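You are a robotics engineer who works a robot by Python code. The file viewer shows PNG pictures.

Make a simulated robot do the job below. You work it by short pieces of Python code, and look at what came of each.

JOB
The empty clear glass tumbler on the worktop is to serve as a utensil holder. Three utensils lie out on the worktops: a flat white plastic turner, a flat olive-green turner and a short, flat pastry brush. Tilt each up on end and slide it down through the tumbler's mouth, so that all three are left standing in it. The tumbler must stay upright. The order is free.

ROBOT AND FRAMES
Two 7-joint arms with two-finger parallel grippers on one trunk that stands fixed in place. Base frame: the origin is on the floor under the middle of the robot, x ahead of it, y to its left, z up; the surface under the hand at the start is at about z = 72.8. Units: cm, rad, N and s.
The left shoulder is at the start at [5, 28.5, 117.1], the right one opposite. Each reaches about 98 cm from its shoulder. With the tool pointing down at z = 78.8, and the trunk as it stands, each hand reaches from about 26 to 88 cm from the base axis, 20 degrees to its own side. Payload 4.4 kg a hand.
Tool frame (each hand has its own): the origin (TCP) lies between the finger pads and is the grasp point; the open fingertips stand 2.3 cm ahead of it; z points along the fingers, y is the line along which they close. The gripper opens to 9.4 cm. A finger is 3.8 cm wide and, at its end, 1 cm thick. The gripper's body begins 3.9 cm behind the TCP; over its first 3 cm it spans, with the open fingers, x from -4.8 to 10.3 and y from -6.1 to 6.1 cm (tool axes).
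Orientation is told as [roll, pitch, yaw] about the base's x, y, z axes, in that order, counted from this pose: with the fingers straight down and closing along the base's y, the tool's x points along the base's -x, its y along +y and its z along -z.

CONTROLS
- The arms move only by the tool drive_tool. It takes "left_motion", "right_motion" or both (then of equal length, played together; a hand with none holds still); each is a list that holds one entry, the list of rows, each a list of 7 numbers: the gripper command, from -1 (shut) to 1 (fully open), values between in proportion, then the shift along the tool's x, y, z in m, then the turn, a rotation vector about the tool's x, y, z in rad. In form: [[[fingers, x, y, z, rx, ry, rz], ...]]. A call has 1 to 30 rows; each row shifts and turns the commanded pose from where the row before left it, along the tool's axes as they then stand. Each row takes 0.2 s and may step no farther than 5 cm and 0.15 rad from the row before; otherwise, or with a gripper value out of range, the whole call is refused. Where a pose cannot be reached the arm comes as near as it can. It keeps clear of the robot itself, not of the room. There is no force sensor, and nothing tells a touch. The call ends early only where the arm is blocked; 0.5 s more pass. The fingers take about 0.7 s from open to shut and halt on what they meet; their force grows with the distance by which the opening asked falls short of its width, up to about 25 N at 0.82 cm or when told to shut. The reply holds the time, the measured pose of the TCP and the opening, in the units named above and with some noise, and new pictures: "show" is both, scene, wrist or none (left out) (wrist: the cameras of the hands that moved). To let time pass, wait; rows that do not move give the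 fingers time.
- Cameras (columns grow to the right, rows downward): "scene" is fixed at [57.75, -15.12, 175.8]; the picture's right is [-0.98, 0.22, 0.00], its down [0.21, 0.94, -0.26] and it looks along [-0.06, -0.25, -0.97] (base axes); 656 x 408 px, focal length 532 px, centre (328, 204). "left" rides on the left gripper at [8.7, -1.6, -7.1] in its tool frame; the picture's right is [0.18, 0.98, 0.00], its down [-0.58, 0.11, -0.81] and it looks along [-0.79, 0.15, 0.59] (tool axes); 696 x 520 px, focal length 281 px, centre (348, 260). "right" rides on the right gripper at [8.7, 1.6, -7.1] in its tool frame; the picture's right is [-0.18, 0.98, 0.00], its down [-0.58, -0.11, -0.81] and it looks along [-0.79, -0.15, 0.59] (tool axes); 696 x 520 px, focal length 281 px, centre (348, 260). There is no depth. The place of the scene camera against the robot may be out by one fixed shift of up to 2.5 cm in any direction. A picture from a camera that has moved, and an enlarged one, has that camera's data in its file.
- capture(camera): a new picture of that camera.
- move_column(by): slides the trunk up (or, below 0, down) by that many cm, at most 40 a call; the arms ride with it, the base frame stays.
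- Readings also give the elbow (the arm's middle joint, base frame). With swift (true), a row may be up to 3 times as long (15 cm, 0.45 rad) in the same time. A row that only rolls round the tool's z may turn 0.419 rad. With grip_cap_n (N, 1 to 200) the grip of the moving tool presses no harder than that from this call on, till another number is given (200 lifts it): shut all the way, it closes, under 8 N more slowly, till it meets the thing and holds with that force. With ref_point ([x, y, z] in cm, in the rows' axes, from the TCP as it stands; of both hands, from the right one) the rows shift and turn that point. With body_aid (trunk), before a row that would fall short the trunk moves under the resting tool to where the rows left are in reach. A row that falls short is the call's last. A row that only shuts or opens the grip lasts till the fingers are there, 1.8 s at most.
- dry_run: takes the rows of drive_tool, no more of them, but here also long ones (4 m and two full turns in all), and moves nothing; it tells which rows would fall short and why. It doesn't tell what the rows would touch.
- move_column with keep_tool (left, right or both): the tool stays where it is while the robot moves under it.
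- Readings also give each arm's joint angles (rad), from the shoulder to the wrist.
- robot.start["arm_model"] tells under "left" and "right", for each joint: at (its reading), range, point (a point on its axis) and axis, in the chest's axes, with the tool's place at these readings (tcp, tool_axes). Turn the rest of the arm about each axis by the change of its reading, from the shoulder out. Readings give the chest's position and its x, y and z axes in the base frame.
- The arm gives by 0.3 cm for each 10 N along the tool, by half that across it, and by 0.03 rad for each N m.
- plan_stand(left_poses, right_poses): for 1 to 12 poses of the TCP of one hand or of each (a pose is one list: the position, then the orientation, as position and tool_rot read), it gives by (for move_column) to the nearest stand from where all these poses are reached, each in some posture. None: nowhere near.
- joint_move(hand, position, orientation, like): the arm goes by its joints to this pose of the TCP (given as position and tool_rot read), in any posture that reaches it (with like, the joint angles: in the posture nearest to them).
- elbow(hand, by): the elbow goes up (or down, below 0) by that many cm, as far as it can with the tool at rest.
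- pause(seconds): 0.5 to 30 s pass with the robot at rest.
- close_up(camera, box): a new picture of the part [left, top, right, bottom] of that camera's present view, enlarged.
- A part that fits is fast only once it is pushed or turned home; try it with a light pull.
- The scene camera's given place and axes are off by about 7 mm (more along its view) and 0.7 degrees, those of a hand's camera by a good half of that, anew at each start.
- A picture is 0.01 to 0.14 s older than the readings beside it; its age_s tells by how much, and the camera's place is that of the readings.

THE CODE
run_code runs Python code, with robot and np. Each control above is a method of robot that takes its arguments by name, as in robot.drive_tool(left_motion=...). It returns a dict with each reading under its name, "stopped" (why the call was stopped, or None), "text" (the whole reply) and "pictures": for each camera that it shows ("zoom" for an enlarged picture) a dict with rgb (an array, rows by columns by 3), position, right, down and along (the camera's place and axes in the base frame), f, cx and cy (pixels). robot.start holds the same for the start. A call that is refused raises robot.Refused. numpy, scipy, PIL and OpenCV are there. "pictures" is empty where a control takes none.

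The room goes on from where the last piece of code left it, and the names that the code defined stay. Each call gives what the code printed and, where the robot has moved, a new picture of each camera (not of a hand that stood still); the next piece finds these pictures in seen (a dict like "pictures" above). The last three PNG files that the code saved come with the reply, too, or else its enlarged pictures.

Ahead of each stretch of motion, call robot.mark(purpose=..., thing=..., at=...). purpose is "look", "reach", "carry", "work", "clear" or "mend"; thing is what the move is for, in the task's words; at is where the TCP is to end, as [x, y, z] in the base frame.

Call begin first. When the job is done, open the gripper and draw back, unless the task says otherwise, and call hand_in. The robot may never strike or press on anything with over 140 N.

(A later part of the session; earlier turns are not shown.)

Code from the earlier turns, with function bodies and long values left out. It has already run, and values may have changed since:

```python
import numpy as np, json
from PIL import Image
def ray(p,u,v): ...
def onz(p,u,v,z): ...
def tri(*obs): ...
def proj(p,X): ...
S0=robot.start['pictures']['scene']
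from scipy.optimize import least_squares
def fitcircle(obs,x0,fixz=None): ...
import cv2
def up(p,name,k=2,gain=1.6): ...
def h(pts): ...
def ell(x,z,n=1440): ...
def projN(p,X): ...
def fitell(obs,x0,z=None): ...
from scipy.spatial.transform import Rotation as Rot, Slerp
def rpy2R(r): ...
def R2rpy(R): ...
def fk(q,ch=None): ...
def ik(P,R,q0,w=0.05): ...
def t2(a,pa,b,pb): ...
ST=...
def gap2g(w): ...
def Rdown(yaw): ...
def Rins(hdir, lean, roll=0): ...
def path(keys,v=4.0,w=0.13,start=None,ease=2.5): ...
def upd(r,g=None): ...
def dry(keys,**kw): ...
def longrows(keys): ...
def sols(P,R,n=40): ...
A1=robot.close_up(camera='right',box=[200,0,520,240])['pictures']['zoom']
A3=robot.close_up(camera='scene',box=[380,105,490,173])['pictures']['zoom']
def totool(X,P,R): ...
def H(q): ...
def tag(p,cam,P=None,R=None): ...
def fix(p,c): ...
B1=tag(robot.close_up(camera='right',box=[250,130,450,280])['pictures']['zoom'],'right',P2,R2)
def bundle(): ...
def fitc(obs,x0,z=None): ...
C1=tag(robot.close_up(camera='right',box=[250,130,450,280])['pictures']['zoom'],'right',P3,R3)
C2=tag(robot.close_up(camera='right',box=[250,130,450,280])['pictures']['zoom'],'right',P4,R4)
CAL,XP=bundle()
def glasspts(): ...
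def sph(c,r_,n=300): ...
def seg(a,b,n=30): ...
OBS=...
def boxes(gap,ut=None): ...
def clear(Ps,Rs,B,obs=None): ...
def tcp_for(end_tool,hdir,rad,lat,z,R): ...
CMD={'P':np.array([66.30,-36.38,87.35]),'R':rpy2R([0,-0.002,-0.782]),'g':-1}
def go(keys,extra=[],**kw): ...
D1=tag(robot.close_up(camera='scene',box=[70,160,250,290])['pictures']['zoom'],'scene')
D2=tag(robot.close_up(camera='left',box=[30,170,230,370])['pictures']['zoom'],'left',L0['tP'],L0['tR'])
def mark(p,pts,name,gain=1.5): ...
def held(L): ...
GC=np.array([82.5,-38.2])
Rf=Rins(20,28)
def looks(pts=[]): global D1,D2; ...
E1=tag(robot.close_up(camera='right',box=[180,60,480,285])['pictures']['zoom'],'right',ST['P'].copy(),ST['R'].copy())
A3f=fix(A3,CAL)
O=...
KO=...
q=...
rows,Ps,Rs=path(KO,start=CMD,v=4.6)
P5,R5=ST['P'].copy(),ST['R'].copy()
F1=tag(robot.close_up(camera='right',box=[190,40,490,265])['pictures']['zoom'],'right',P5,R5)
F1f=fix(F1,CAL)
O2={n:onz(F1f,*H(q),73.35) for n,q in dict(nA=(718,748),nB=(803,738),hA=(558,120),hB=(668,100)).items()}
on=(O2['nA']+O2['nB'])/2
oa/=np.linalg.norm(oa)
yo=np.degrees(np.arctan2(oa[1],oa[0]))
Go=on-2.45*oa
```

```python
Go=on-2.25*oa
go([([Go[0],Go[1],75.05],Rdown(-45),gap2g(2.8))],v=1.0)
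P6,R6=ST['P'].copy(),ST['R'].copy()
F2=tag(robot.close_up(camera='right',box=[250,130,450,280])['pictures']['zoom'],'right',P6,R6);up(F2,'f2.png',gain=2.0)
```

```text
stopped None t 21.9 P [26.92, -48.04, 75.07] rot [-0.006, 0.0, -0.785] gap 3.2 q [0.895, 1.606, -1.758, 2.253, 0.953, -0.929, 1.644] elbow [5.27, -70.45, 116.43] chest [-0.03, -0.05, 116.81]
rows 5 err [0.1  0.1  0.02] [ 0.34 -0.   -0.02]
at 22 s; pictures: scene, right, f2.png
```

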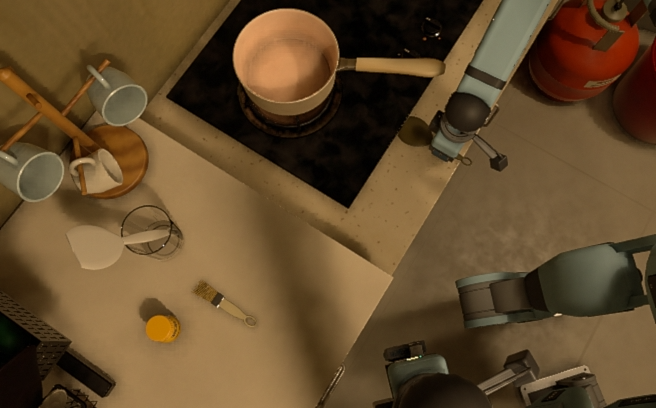

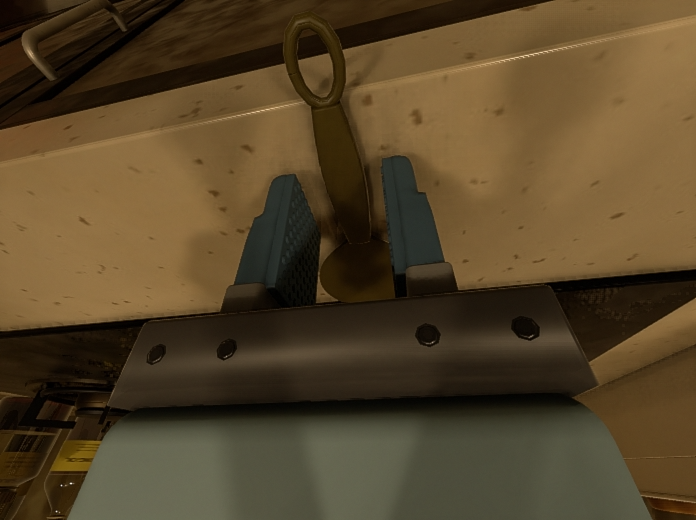

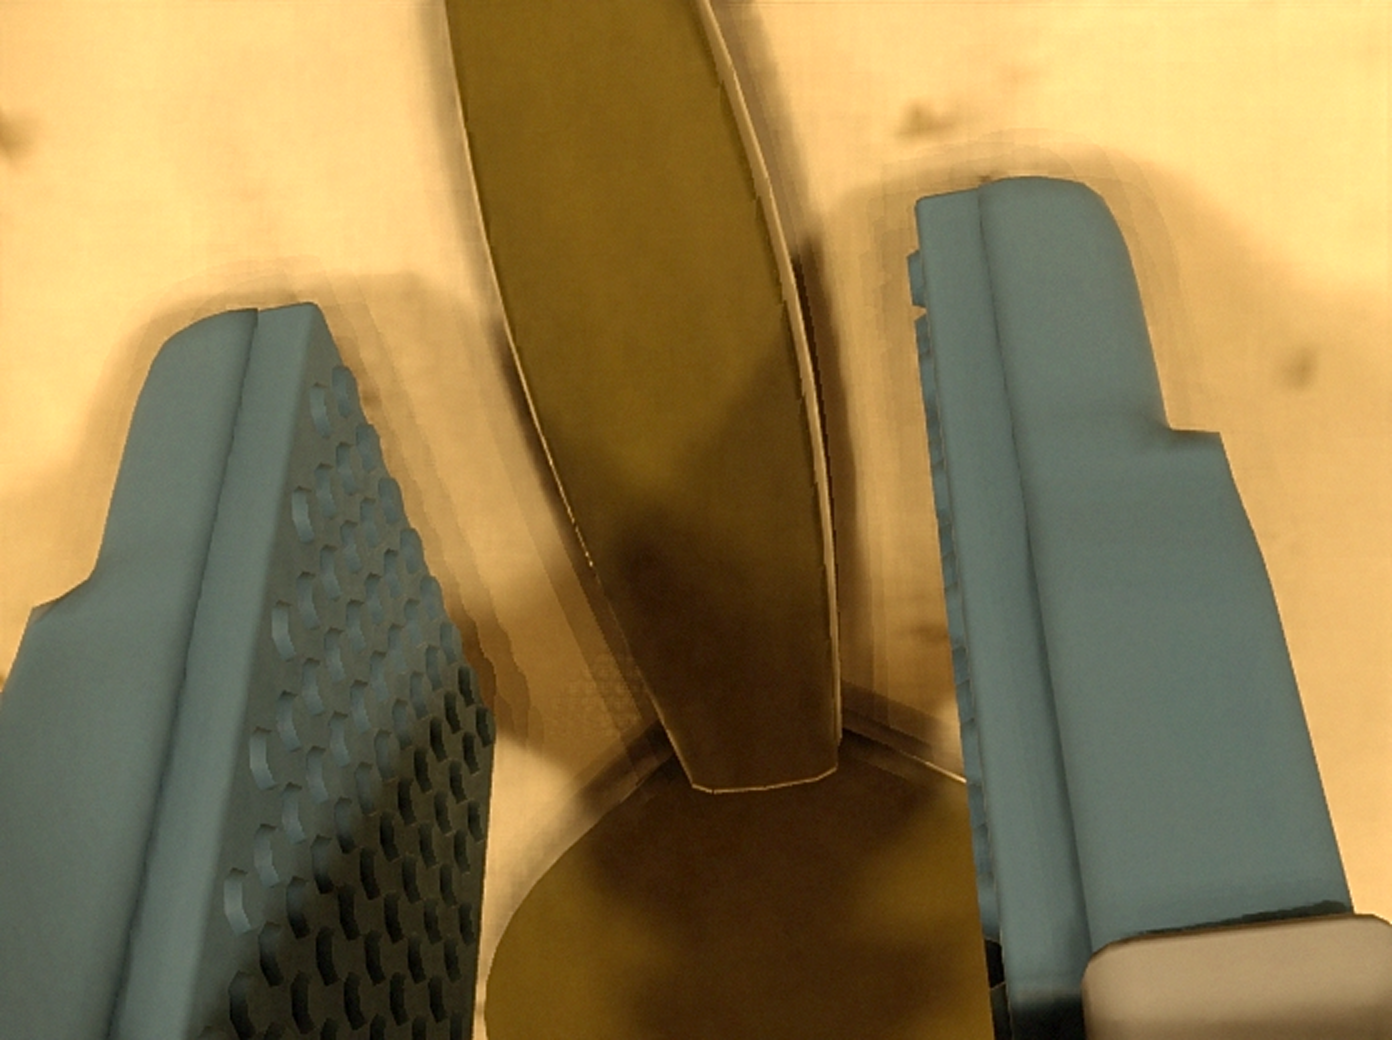

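```python
F3=tag(robot.close_up(camera='right',box=[130,50,530,350])['pictures']['zoom'],'right',P6,R6)
mark(F3,[onz(A3f,*H(a),72.8) for a in [(987,287),(1059,348),(1005,454),(870,460),(821,752),(914,703),(810,663),(940,252),(860,210),(458,598),(265,610),(578,770)]],'f3.png',gain=1.7)
```

```text
at 22 s; pictures: f3.png
```

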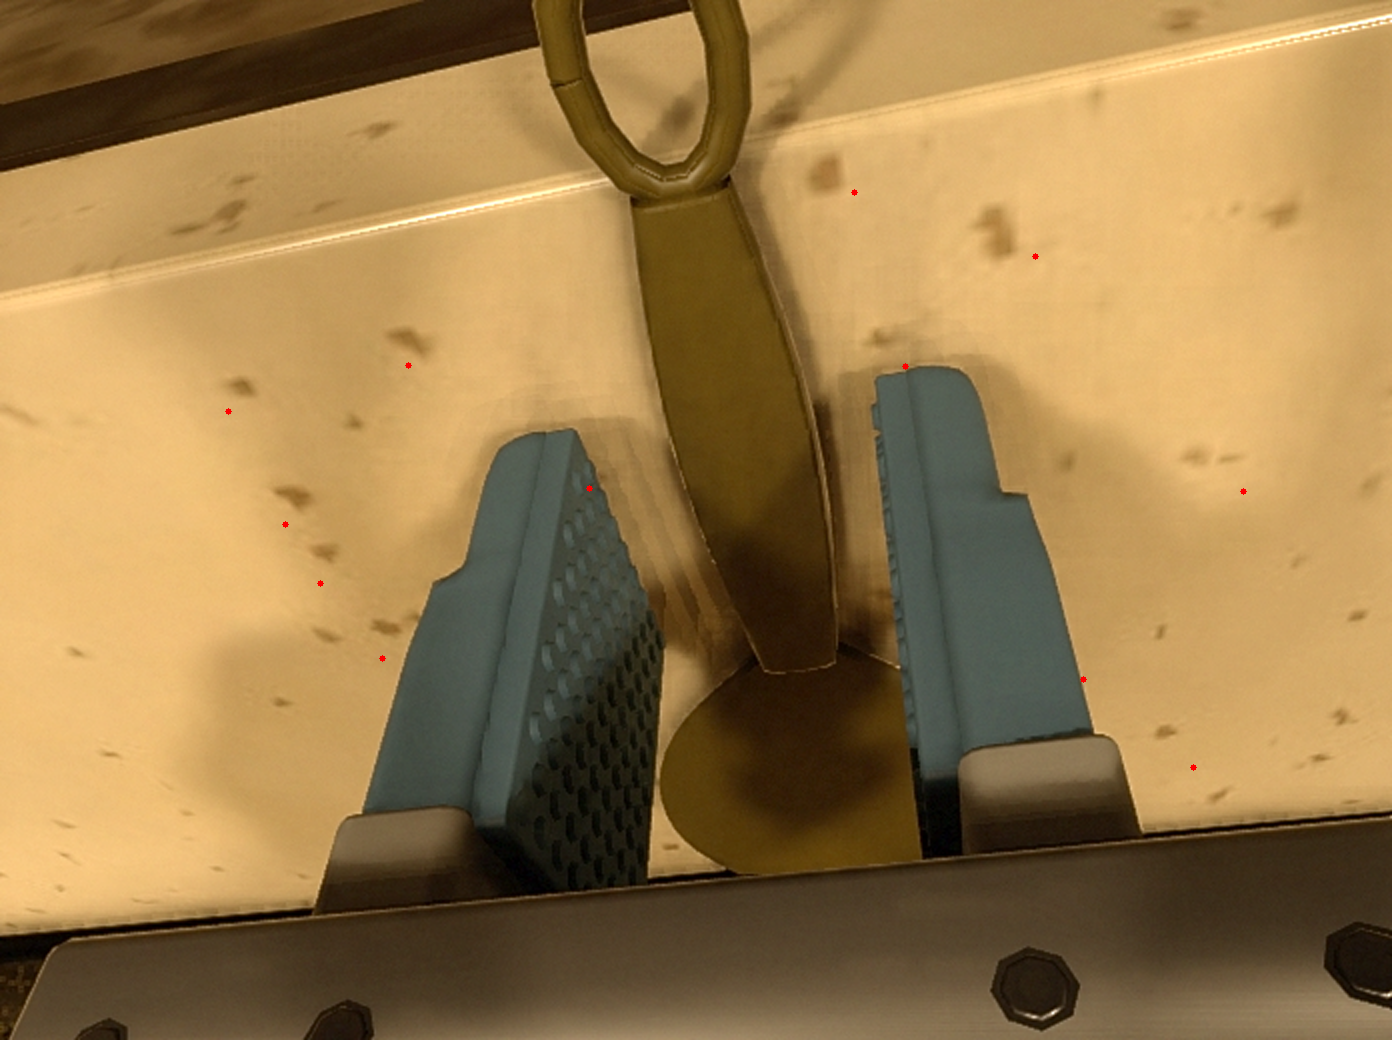

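```python
pairs=[((987,287),(294,495)),((1059,348),(240,386)),((1005,454),(409,341)),((821,752),(997,232)),((914,703),(826,174)),((810,663),(880,338)),((940,252),(323,551)),((860,210),(386,627)),((265,610),(1164,732)),((578,770),(1198,456))]
X=np.array([onz(A3f,*H(a),72.8) for a,b in pairs]);U=np.array([H(b) for a,b in pairs])
F3f=fix(F3,CAL)
def res(x):
    p=dict(F3f);Q=Rot.from_rotvec(x[3:]).as_matrix();p['position']=F3f['position']+x[:3]
    for a in ('right','down','along'): p[a]=Q@F3f[a]
    return np.r_[(projN(p,X)-U).ravel()/1.5,x[3:]/0.01]
s=least_squares(res,np.zeros(6));print(s.x[:3],s.x[3:]*57.3,np.abs(s.fun).max(),'cam height',F3f['position'][2]+s.x[2]-72.8)
# camera-to-fingertip depth from the finger corners at the known gaps
print('model cam z above tips',F3f['position'][2]-(P6[2]-2.15), totool(F3f['position'],P6,R6))
for p,l,r_,gp in [(A1,(107,808),(1172,622),9.36),(B1,(247,315),(993,187),4.01),(C1,(333,303),(903,203),3.01),(F2,(316,305),(918,200),3.2)]:
    pf=fix(p,CAL);Rr=p['tR'];dl=Rr.T@ray(pf,*H(l))[1];dr=Rr.T@ray(pf,*H(r_))[1];dl/=dl[2];dr/=dr[2];print(gp,round(dr[1]-dl[1],4),dl,dr)
```

```text
[0.01 0.27 0.82] [ 0.14 -0.36 -0.03] 0.8661806106784221 cam height 9.970002927564778
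model cam z above tips 9.031248312088735 [ 8.3   1.46 -6.89]
9.36 1.037 [-0.68 -0.7   1.  ] [-0.68  0.34  1.  ]
4.01 0.4562 [-0.68 -0.41  1.  ] [-0.68  0.04  1.  ]
3.01 0.3489 [-0.68 -0.36  1.  ] [-0.68 -0.01  1.  ]
3.2 0.3686 [-0.68 -0.36  1.  ] [-0.68  0.    1.  ]
at 22 s; pictures: none, as the robot has not moved
```

```python
def toolpt(p,q,depth):
    d=p['tR'].T@ray(fix(p,CAL),*H(q))[1];d/=d[2];return np.array([2.0+0.68*9.23,1.47,2.3-9.23])+d*depth
print('white neck',toolpt(C1,(720,815),8.68),'white at grip',toolpt(C2,(722,810),8.68))
n_=toolpt(F2,(765,787),9.43);print('olive neck',n_,'mid',toolpt(F2,(635,240),9.43))
w_=toolpt(C2,(722,810),8.68)
dx=n_[0]-w_[0]-0.0;dy=(n_[1]+toolpt(F2,(635,240),9.43)[1])/2-w_[1]*0
print(dx,dy)
T=CMD['P']+CMD['R']@np.array([dx+0.05,dy,0.75]);print(T)
go([(T,Rdown(-45),gap2g(2.8))],v=0.6)
P7,R7=ST['P'].copy(),ST['R'].copy()
F4=tag(robot.close_up(camera='right',box=[250,130,450,280])['pictures']['zoom'],'right',P7,R7);up(F4,'f4.png',gain=2.0)
```

```text
white neck [-2.27 -0.38  1.75] white at grip [-2.25 -0.36  1.75]
olive neck [-2.96 -0.11  2.5 ] mid [ 1.89 -0.07  2.5 ]
-0.7073140094356702 -0.09264728764974262
[ 27.22 -48.67  74.3 ]
stopped None t 22.9 P [27.19, -48.47, 74.25] rot [-0.005, -0.001, -0.783] gap 2.8 q [0.89, 1.593, -1.759, 2.227, 0.956, -0.915, 1.634] elbow [5.33, -70.27, 115.95] chest [-0.03, -0.05, 116.81]
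rows 4 err [-0.03  0.2  -0.05] [ 0.29 -0.06 -0.14]
at 23 s; pictures: scene, right, f4.png
```

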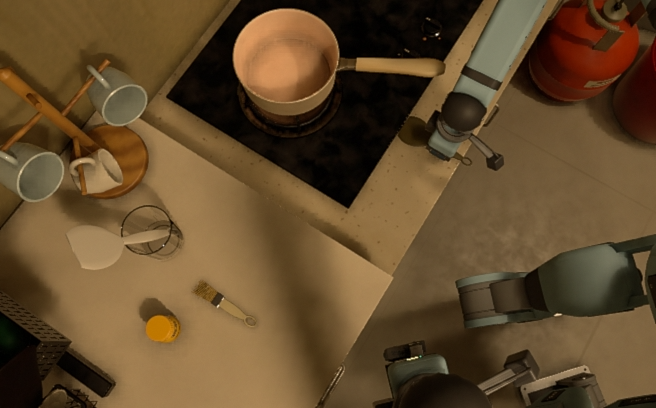

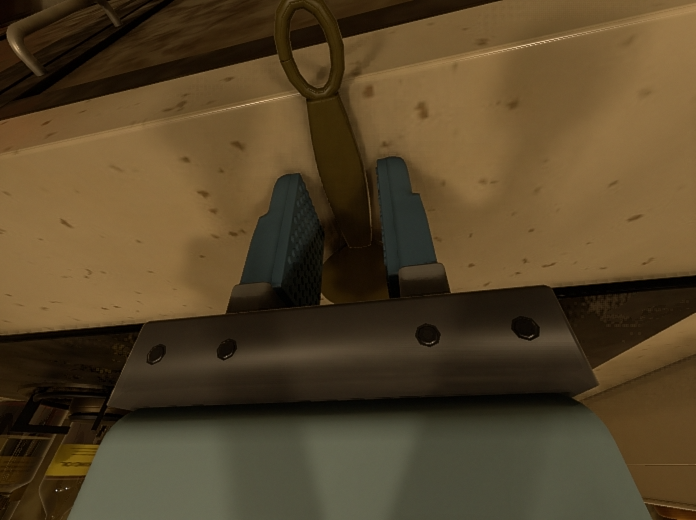

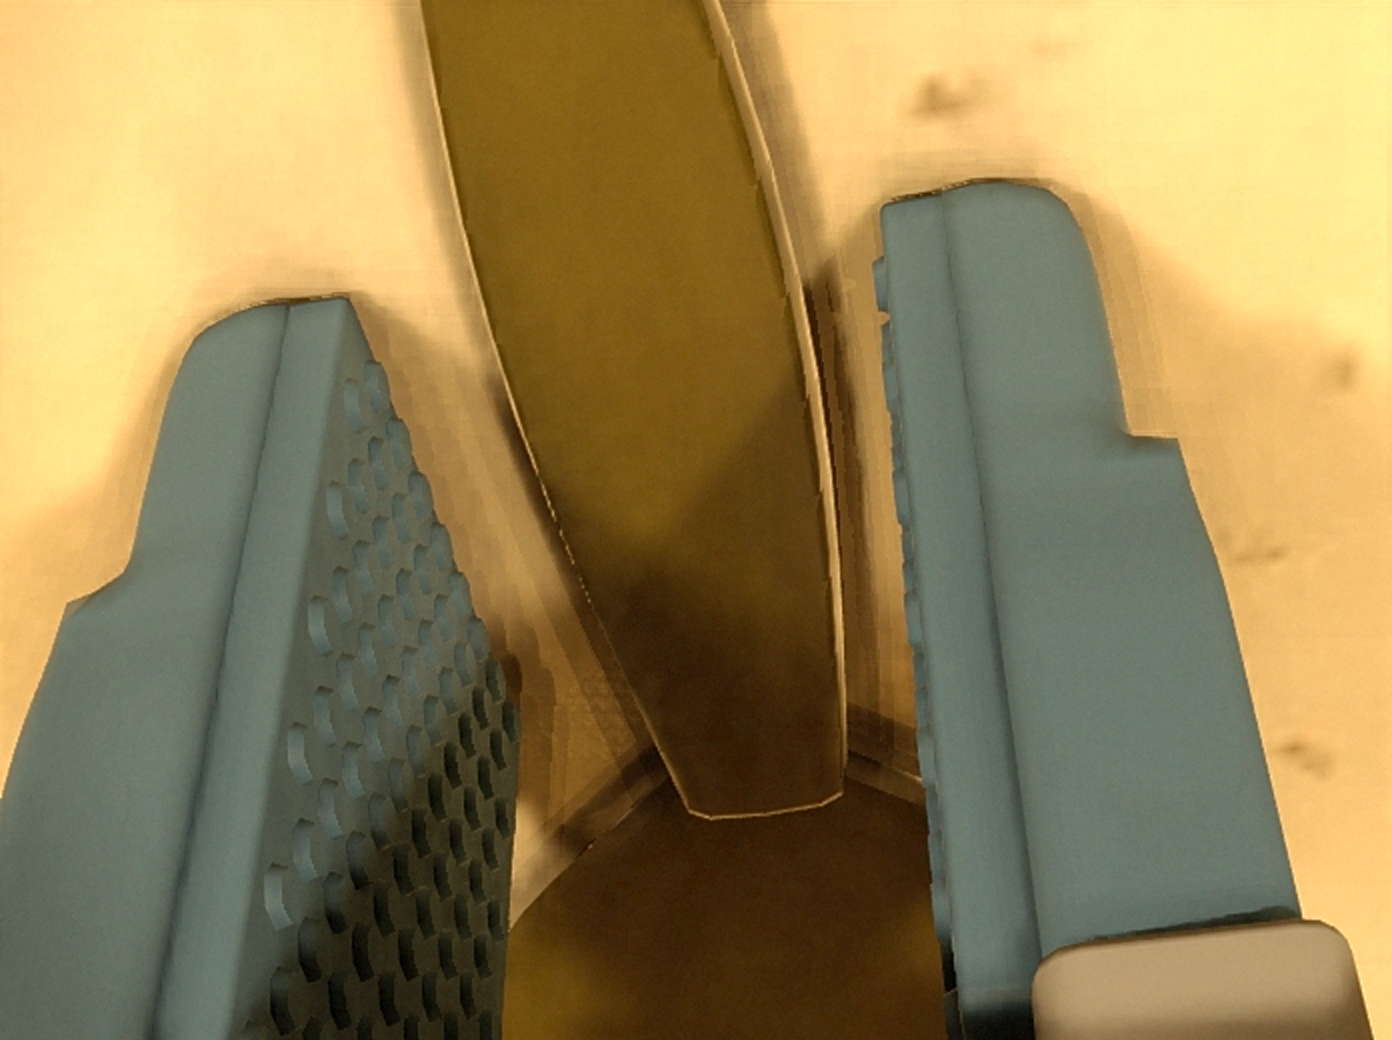

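```python
r=robot.drive_tool(right_motion=[[[-1,0,0,0,0,0,0]]]);upd(r,-1);CMD['g']=-1
P7,R7=ST['P'].copy(),ST['R'].copy()
F5=tag(robot.close_up(camera='right',box=[180,0,480,280])['pictures']['zoom'],'right',P7,R7);up(F5,'f5.png',gain=2.0)
D1f,D2f=fix(D1,CAL),fix(D2,CAL)
wr=tri((D1f,*H((742,452))),(D2f,*H((632,190))));print('ring centre',wr,wr[0][:2]-GC)
wh=tri((D1f,*H((706,445))),(D2f,*H((635,226))));print('handle start',wh)
def at_dist(p,q,X,L):
    o,d=ray(p,*H(q));b=d@(o-X);c=(o-X)@(o-X)-L*L;return o+d*(-b-np.sqrt(max(b*b-c,0))),o+d*(-b+np.sqrt(max(b*b-c,0)))
wn=at_dist(D1f,(425,507),wr[0],9.93);print('neck',wn)
wt=at_dist(D1f,(114,569),wr[0],17.95);print('tip',wt)
for X in (wn[0],wt[0]):
    d=X-wr[0];print('hdir',np.degrees(np.arctan2(d[1],d[0])),'lean',np.degrees(np.arctan2(np.hypot(*d[:2]),d[2])))
print('rim by hand camera',fitc([(E1,h([(235,790),(300,815),(400,824),(540,819),(720,794),(900,750),(1020,712),(1150,652),(1225,600),(330,676),(400,645),(480,614),(1040,523),(1120,523)]))],[82.5,-38.2,3.9,94.2]))
```

```text
stopped None t 23.7 P [27.17, -48.56, 74.24] rot [-0.001, 0.0, -0.784] gap 1.64 q [0.888, 1.595, -1.759, 2.225, 0.958, -0.909, 1.63] elbow [5.18, -70.5, 115.99] chest [-0.04, -0.02, 116.81]
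ring centre (array([ 80.31, -39.07,  87.07]), [0.08, 0.08]) [-2.19 -0.87]
handle start (array([ 81.14, -39.18,  87.76]), [0.05, 0.05])
neck (array([ 86.35, -37.32,  94.76]), array([ 89.88, -40.03,  84.62]))
tip (array([ 91.42, -35.82, 100.79]), array([ 98.18, -39.93,  85.56]))
hdir 16.197063066358655 lean 39.272624870747215
hdir 16.2892815449313 lean 40.13213791121915
rim by hand camera (array([104.29, -34.73,  11.99,  98.81]), np.float64(0.044724287123847045))
at 24 s; pictures: scene, right, f5.png
```

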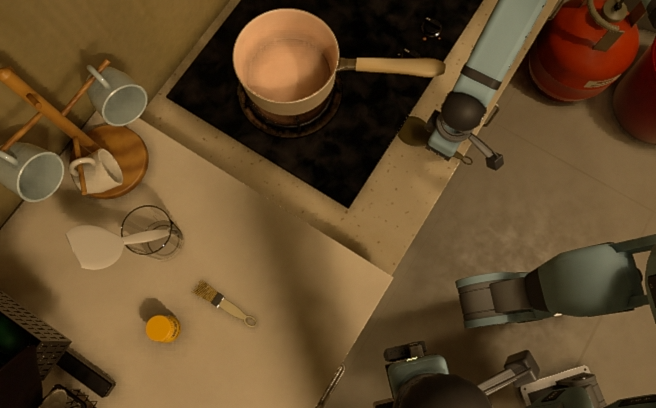

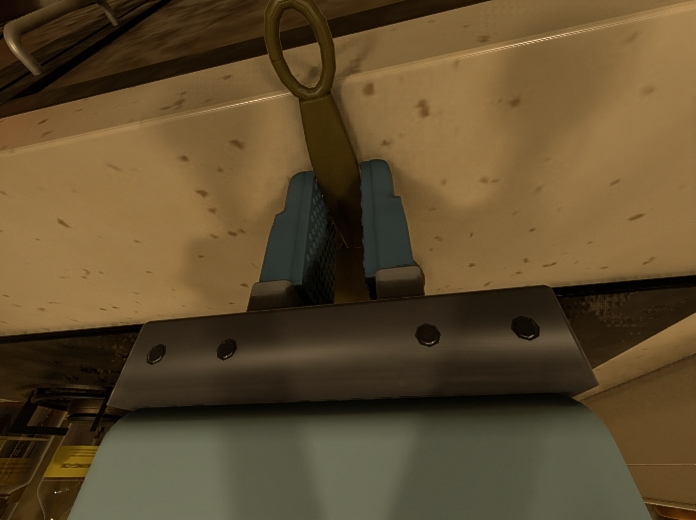

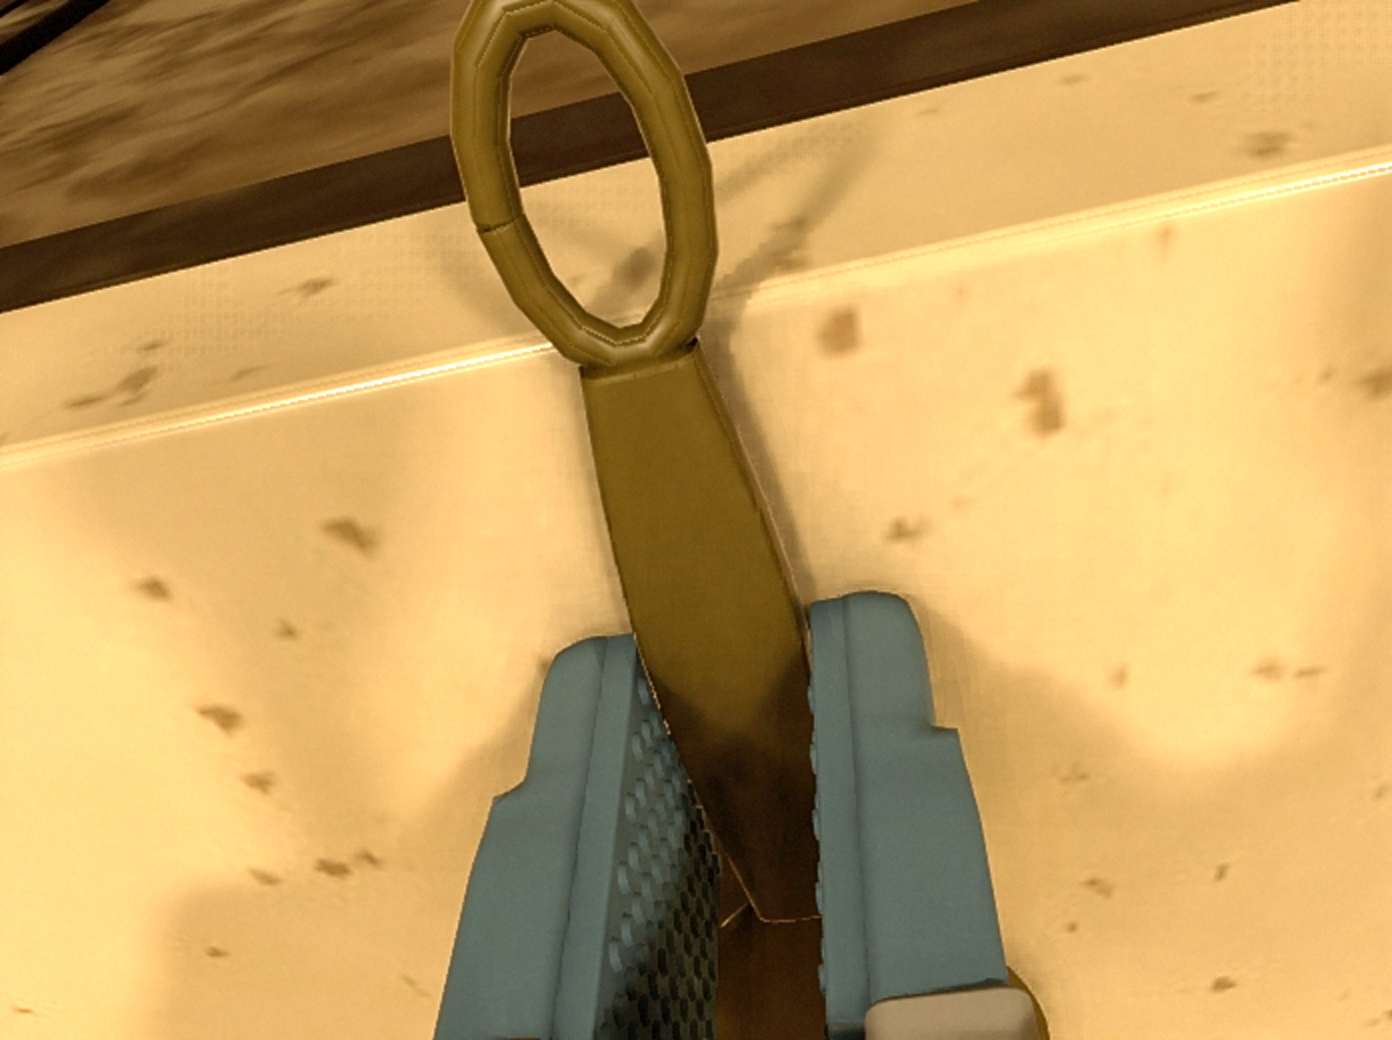

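```python
E1p=h([(235,790),(300,815),(400,824),(540,819),(720,794),(900,750),(1020,712),(1150,652),(1225,600),(330,676),(400,645),(480,614),(1040,523),(1120,523)])
c=fix(E1,CAL)['position'];print('glass by hand cam',c+(np.array([104.29,-34.73,98.81])-c)*3.9/11.99)
GC=np.array([82.6,-38.35]);OBS['glass']=glasspts()
def utensil_pts(end,hdir,lean,prof,thick=0.55):
    R=Rins(hdir,lean);a,b,n=-R[:,0],R[:,1],-R[:,2];o=[]
    ss,ww=np.array(prof).T
    for s_ in np.arange(0,ss[-1]+.01,0.25):
        w=np.interp(s_,ss,ww)
        for y in np.linspace(-w,w,max(3,int(w*6))):
            for t in (-thick/2,thick/2): o.append(np.array(end)+a*s_+b*y+n*t)
    return np.array(o)
PW=[(0,.3),(1.2,.95),(2.4,.55),(5.4,.94),(8.5,.8),(11.1,.6),(12.4,2.1),(14.6,3.45),(16.2,3.75),(18.2,3.35),(19.1,2.85)]
aw=-Rins(16.3,39.5)[:,0];WE=np.array([80.3,-39.1,87.3])-1.2*aw
OBS['white']=utensil_pts(WE,16.3,39.5,PW)
print('white end',WE,'lat',(WE[:2]-GC)@[-np.sin(.284),np.cos(.284)],'rad',(WE[:2]-GC)@[np.cos(.284),np.sin(.284)])
print('olive ring side',toolpt(F5,(640,368),8.75),'neck',toolpt(F5,(800,918),8.75),'ring top',toolpt(F5,(560,10),8.95))
EO=[7.1,-0.25,2.0]
UO={'handle':[(-2.3,4.7),(-.95,.85),(1.75,2.33)],'ring':[(4.7,6.6),(-1.0,.6),(1.8,2.26)],'end':[(6.6,7.1),(-.7,.25),(1.8,2.26)],'sh':[(-3.5,-2.3),(-1.9,1.9),(1.9,2.3)],'blade':[(-10.2,-3.5),(-3.4,3.6),(1.9,2.3)]}
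for lean,roll in ((25,0),(25,6),(25,-6),(30,0)):
  for z in (89.0,89.5,90):
    R=Rins(16,lean,roll);P=tcp_for(EO,16,-1.7,1.7,z,R);print(lean,roll,z,'tcp lat',round((P[:2]-GC)@[-np.sin(.28),np.cos(.28)],2),end=' ')
    B={k:v for k,v in boxes(2.6,UO).items() if k not in('cam',)}
    clear([P],[R],B,{k:OBS[k] for k in('glass','white')})
```

```text
glass by hand cam [ 82.82 -38.38  94.25]
white end [ 79.57 -39.31  86.37] lat -0.07587515178695295 rad -3.1813093696466868
olive ring side [ 4.69 -0.28  1.82] neck [-2.41 -0.17  1.82] ring top [ 6.81 -0.2   2.02]
25 0 89.0 tcp lat 1.95 {('tip+', 'glass'): (0.0, 0), ('tip+', 'white'): (2.59, 0), ('fing+', 'glass'): (0.22, 0), ('tip-', 'glass'): (2.27, 0), ('tip-', 'white'): (1.24, 0), ('fing-', 'glass'): (1.15, 0), ('body', 'glass'): (1.59, 0), ('handle', 'glass'): (0.63, 0), ('handle', 'white'): (0.56, 0), ('ring', 'glass'): (0.48, 0), ('ring', 'white'): (0.35, 0), ('end', 'glass'): (0.56, 0), ('end', 'white'): (0.65, 0), ('sh', 'white'): (2.31, 0), ('blade', 'white'): (2.61, 0)}
25 0 89.5 tcp lat 1.95 {('tip+', 'glass'): (0.0, 0), ('tip+', 'white'): (2.77, 0), ('fing+', 'glass'): (0.72, 0), ('tip-', 'glass'): (2.38, 0), ('tip-', 'white'): (1.56, 0), ('fing-', 'glass'): (1.6, 0), ('body', 'glass'): (1.8, 0), ('handle', 'glass'): (0.71, 0), ('handle', 'white'): (0.86, 0), ('ring', 'glass'): (0.43, 0), ('ring', 'white'): (0.53, 0), ('end', 'glass'): (0.63, 0), ('end', 'white'): (0.72, 0), ('sh', 'white'): (2.63, 0), ('blade', 'white'): (2.92, 0)}
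25 0 90 tcp lat 1.95 {('tip+', 'glass'): (0.3, 0), ('tip+', 'white'): (2.97, 0), ('fing+', 'glass'): (1.22, 0), ('tip-', 'glass'): (2.59, 0), ('tip-', 'white'): (1.87, 0), ('fing-', 'glass'): (2.05, 0), ('body', 'glass'): (2.01, 0), ('handle', 'glass'): (0.7, 0), ('handle', 'white'): (1.18, 0), ('ring', 'glass'): (0.49, 0), ('ring', 'white'): (0.8, 0), ('end', 'glass'): (0.59, 0), ('end', 'white'): (0.87, 0), ('sh', 'white'): (2.94, 0)}
25 6 89.0 tcp lat 1.21 {('tip+', 'glass'): (0.0, 0), ('tip+', 'white'): (2.3, 0), ('fing+', 'glass'): (0.43, 0), ('tip-', 'glass'): (2.0, 0), ('tip-', 'white'): (1.18, 0), ('fing-', 'glass'): (0.77, 0), ('body', 'glass'): (1.59, 0), ('handle', 'glass'): (0.88, 0), ('handle', 'white'): (0.51, 0), ('ring', 'glass'): (0.58, 0), ('ring', 'white'): (0.29, 0), ('end', 'glass'): (0.56, 0), ('end', 'white'): (0.6, 0), ('sh', 'white'): (2.26, 0), ('blade', 'white'): (2.53, 0)}
25 6 89.5 tcp lat 1.21 {('tip+', 'glass'): (0.08, 0), ('tip+', 'white'): (2.52, 0), ('fing+', 'glass'): (0.92, 0), ('tip-', 'glass'): (2.08, 0), ('tip-', 'white'): (1.5, 0), ('fing-', 'glass'): (1.21, 0), ('body', 'glass'): (1.8, 0), ('handle', 'glass'): (0.95, 0), ('handle', 'white'): (0.83, 0), ('ring', 'glass'): (0.52, 0), ('ring', 'white'): (0.5, 0), ('end', 'glass'): (0.67, 0), ('end', 'white'): (0.69, 0), ('sh', 'white'): (2.58, 0), ('blade', 'white'): (2.85, 0)}
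25 6 90 tcp lat 1.21 {('tip+', 'glass'): (0.51, 0), ('tip+', 'white'): (2.74, 0), ('fing+', 'glass'): (1.42, 0), ('tip-', 'glass'): (2.26, 0), ('tip-', 'white'): (1.82, 0), ('fing-', 'glass'): (1.65, 0), ('body', 'glass'): (2.01, 0), ('handle', 'glass'): (0.97, 0), ('handle', 'white'): (1.15, 0), ('ring', 'glass'): (0.54, 0), ('ring', 'white'): (0.76, 0), ('end', 'glass'): (0.62, 0), ('end', 'white'): (0.87, 0), ('sh', 'white'): (2.9, 0)}
25 -6 89.0 tcp lat 2.69 {('tip+', 'glass'): (0.0, 0), ('fing+', 'glass'): (0.07, 0), ('tip-', 'glass'): (1.96, 0), ('tip-', 'white'): (1.27, 0), ('fing-', 'glass'): (1.2, 0), ('body', 'glass'): (1.59, 0), ('handle', 'glass'): (0.16, 0), ('handle', 'white'): (0.68, 0), ('ring', 'glass'): (0.38, 0), ('ring', 'white'): (0.41, 0), ('end', 'glass'): (0.55, 0), ('end', 'white'): (0.69, 0), ('sh', 'white'): (2.32, 0), ('blade', 'white'): (2.6, 0)}
25 -6 89.5 tcp lat 2.69 {('tip+', 'glass'): (0.0, 0), ('fing+', 'glass'): (0.55, 0), ('tip-', 'glass'): (2.15, 0), ('tip-', 'white'): (1.59, 0), ('fing-', 'glass'): (1.64, 0), ('body', 'glass'): (1.8, 0), ('handle', 'glass'): (0.28, 0), ('handle', 'white'): (0.96, 0), ('ring', 'glass'): (0.36, 0), ('ring', 'white'): (0.56, 0), ('end', 'glass'): (0.59, 0), ('end', 'white'): (0.72, 0), ('sh', 'white'): (2.63, 0), ('blade', 'white'): (2.91, 0)}
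25 -6 90 tcp lat 2.69 {('tip+', 'glass'): (0.12, 0), ('fing+', 'glass'): (1.05, 0), ('tip-', 'glass'): (2.33, 0), ('tip-', 'white'): (1.91, 0), ('fing-', 'glass'): (2.09, 0), ('body', 'glass'): (2.01, 0), ('handle', 'glass'): (0.39, 0), ('handle', 'white'): (1.26, 0), ('ring', 'glass'): (0.45, 0), ('ring', 'white'): (0.83, 0), ('end', 'glass'): (0.57, 0), ('end', 'white'): (0.88, 0), ('sh', 'white'): (2.94, 0)}
30 0 89.0 tcp lat 1.95 {('tip+', 'glass'): (0.0, 0), ('tip+', 'white'): (1.91, 0), ('fing+', 'glass'): (0.17, 0), ('tip-', 'glass'): (1.75, 0), ('tip-', 'white'): (0.8, 0), ('fing-', 'glass'): (1.5, 0), ('body', 'glass'): (1.28, 0), ('handle', 'glass'): (0.48, 0), ('handle', 'white'): (0.36, 0), ('ring', 'glass'): (0.5, 0), ('ring', 'white'): (0.31, 0), ('end', 'glass'): (0.56, 0), ('end', 'white'): (0.64, 0), ('sh', 'glass'): (2.79, 0), ('sh', 'white'): (1.5, 0), ('blade', 'white'): (1.7, 0)}
30 0 89.5 tcp lat 1.95 {('tip+', 'glass'): (0.0, 0), ('tip+', 'white'): (2.05, 0), ('fing+', 'glass'): (0.67, 0), ('tip-', 'glass'): (1.99, 0), ('tip-', 'white'): (1.12, 0), ('fing-', 'glass'): (1.93, 0), ('body', 'glass'): (1.53, 0), ('handle', 'glass'): (0.62, 0), ('handle', 'white'): (0.66, 0), ('ring', 'glass'): (0.46, 0), ('ring', 'white'): (0.49, 0), ('end', 'glass'): (0.64, 0), ('end', 'white'): (0.7, 0), ('sh', 'white'): (1.82, 0), ('blade', 'white'): (2.02, 0)}
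30 0 90 tcp lat 1.95 {('tip+', 'glass'): (0.08, 0), ('tip+', 'white'): (2.24, 0), ('fing+', 'glass'): (1.17, 0), ('tip-', 'glass'): (2.22, 0), ('tip-', 'white'): (1.43, 0), ('fing-', 'glass'): (2.35, 0), ('body', 'glass'): (1.78, 0), ('handle', 'glass'): (0.73, 0), ('handle', 'white'): (0.97, 0), ('ring', 'glass'): (0.52, 0), ('ring', 'white'): (0.75, 0), ('end', 'glass'): (0.6, 0), ('end', 'white'): (0.87, 0), ('sh', 'white'): (2.14, 0), ('blade', 'white'): (2.33, 0)}
at 24 s; pictures: none, as the robot has not moved
```

```python
GC=np.array([82.7,-38.35]);OBS['glass']=glasspts()
Ro=Rins(16,28,1);Po=tcp_for(EO,16,-1.7,1.65,90.2,Ro)
Ri=Rins(16,25,1)
KO2=[([27.5,-48.4,81],Rins(-44,88),-1,3.0),([37,-46,94],Rins(-32,73),-1),([60,-41.5,104.5],Rins(-3,43),-1),(tcp_for(EO,16,-3,1.3,98.5,Rins(14,28,1)),Rins(14,28,1),-1),(tcp_for(EO,16,1.0,1.6,96.0,Ri),Ri,-1,2.0)]
rows,Ps,Rs=dry(KO2,start=CMD,v=4.6);print(len(rows));clear(Ps[12:],Rs[12:],boxes(1.7,UO))
r2,P2_,R2_=path([(Po,Ro,-1)],start={'P':Ps[-1],'R':Rs[-1],'g':-1},v=1.5);clear(P2_,R2_,boxes(2.7,UO))
```

```text
22 every row is in reach
22
{('cam', 'glass'): (2.12, 10), ('handle', 'white'): (2.82, 10), ('ring', 'glass'): (2.34, 10), ('ring', 'white'): (2.43, 10), ('end', 'glass'): (2.15, 10), ('end', 'white'): (2.35, 10)}
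{('tip+', 'glass'): (0.4, 7), ('tip+', 'white'): (2.5, 7), ('fing+', 'glass'): (1.43, 7), ('tip-', 'glass'): (2.51, 7), ('tip-', 'white'): (1.66, 7), ('fing-', 'glass'): (2.32, 7), ('body', 'glass'): (1.96, 7), ('cam', 'glass'): (1.98, 7), ('handle', 'glass'): (0.88, 7), ('handle', 'white'): (1.1, 7), ('ring', 'glass'): (0.55, 7), ('ring', 'white'): (0.79, 7), ('end', 'glass'): (0.71, 7), ('end', 'white'): (0.84, 7), ('sh', 'white'): (2.51, 7), ('blade', 'white'): (2.75, 7)}
at 24 s; pictures: scene
```

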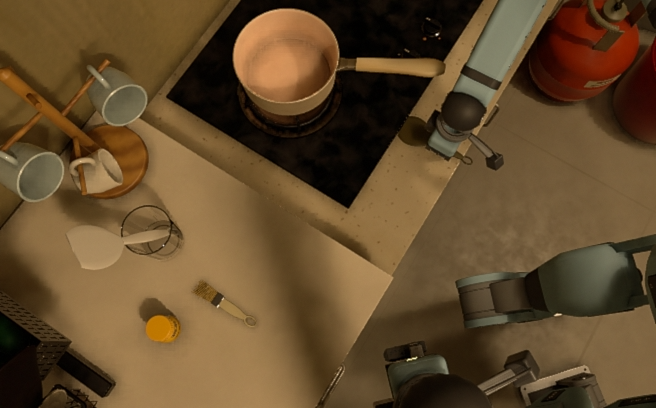

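```python
robot.mark(purpose='carry',thing='olive-green turner',at=[float(x) for x in Po])
go(KO2,v=4.6)
looks(held([EO,[-2.35,-0.17,1.8]]))
```

```text
stopped None t 28.6 P [84.36, -36.1, 103.22] rot [0.032, -1.13, 0.237] gap 0.0 q [1.34, 0.82, -1.368, 1.347, 0.942, -0.494, 0.538] elbow [34.5, -57.79, 110.57] chest [0.01, -0.04, 116.93]
rows 22 err [ 0.03 -0.01 -0.06] [0.36 0.24 0.03]
at 29 s; pictures: scene, right, d1.png, d2.png
```

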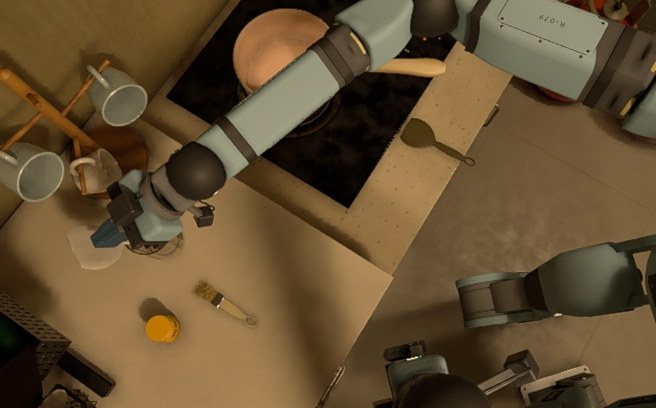

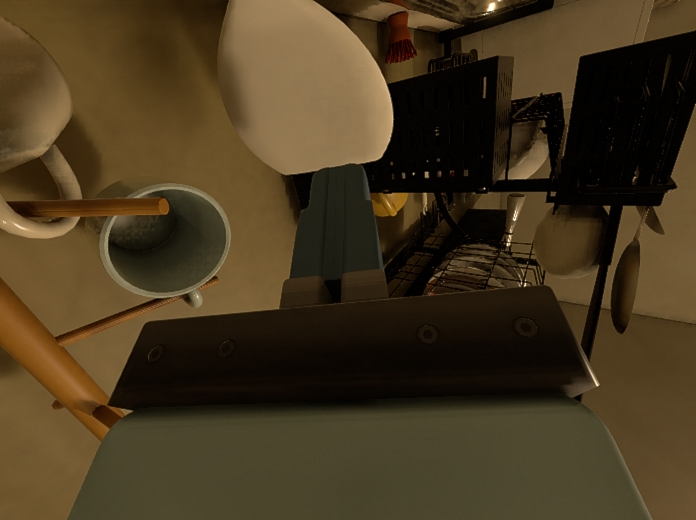

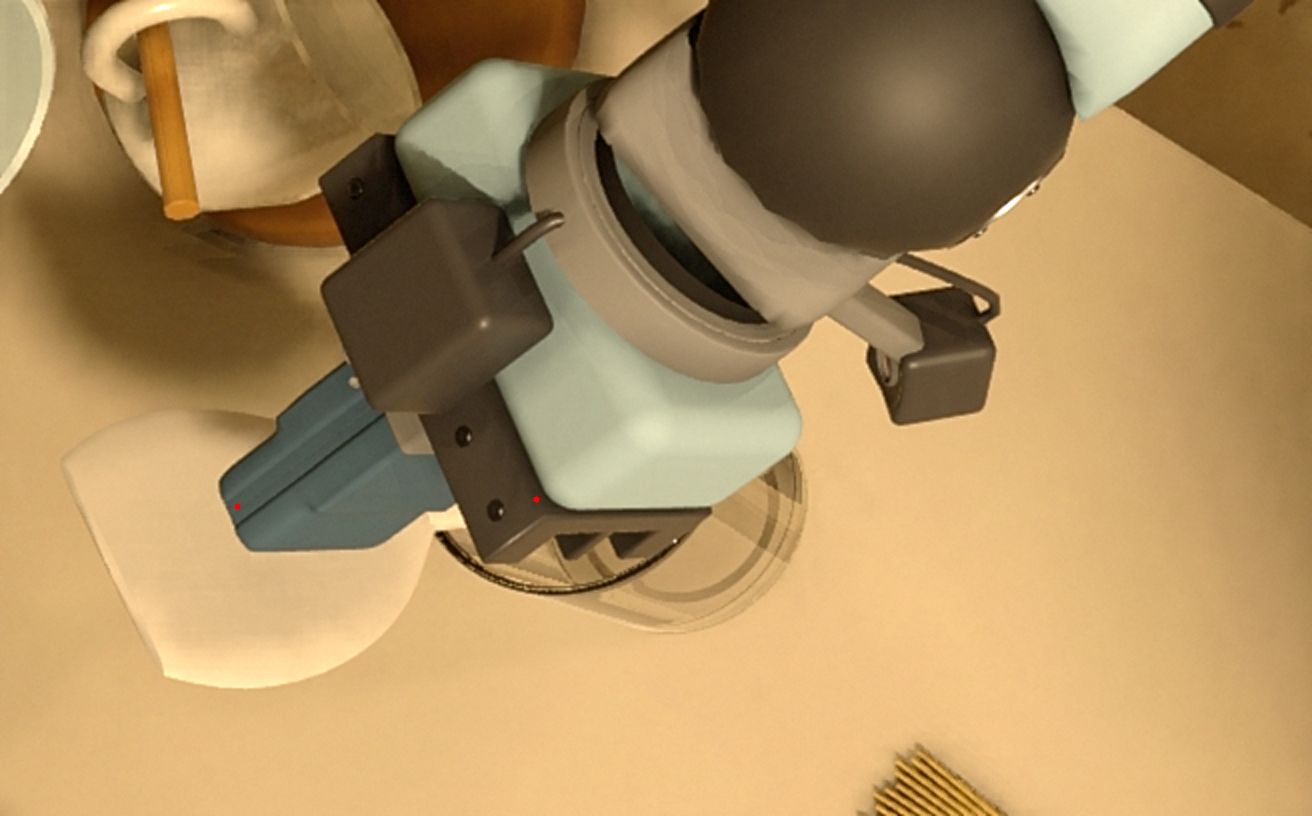

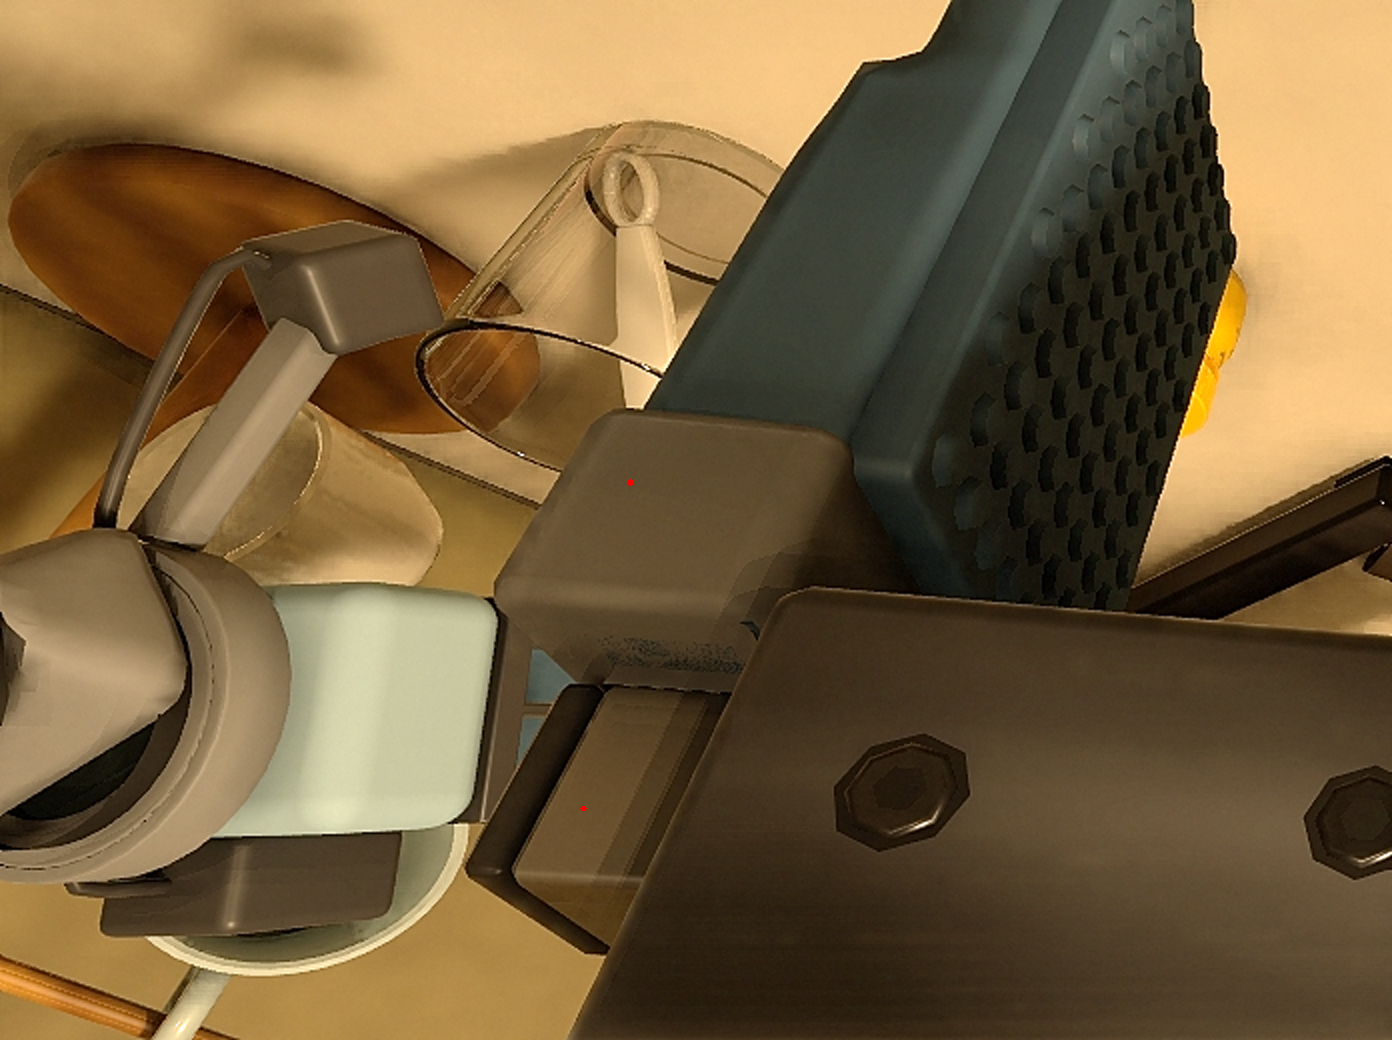

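```python
A4=tag(robot.close_up(camera='scene',box=[380,105,490,173])['pictures']['zoom'],'scene');up(A4,'a4.png',gain=1.5)
for nm,p in (('f4z',F4),):
    im=p['rgb'][0:330,150:500];im=np.clip((im/255.)**0.7*1.8,0,1)*255
    Image.fromarray(cv2.resize(im.astype(np.uint8),None,fx=3,fy=3,interpolation=cv2.INTER_CUBIC)).save(nm+'.png')
im=F5['rgb'][130:480,250:480];im=np.clip((im/255.)**0.7*1.8,0,1)*255
Image.fromarray(cv2.resize(im.astype(np.uint8),None,fx=3,fy=3,interpolation=cv2.INTER_CUBIC)).save('f5z.png')
```

```text
at 29 s; pictures: a4.png, f4z.png, f5z.png
```

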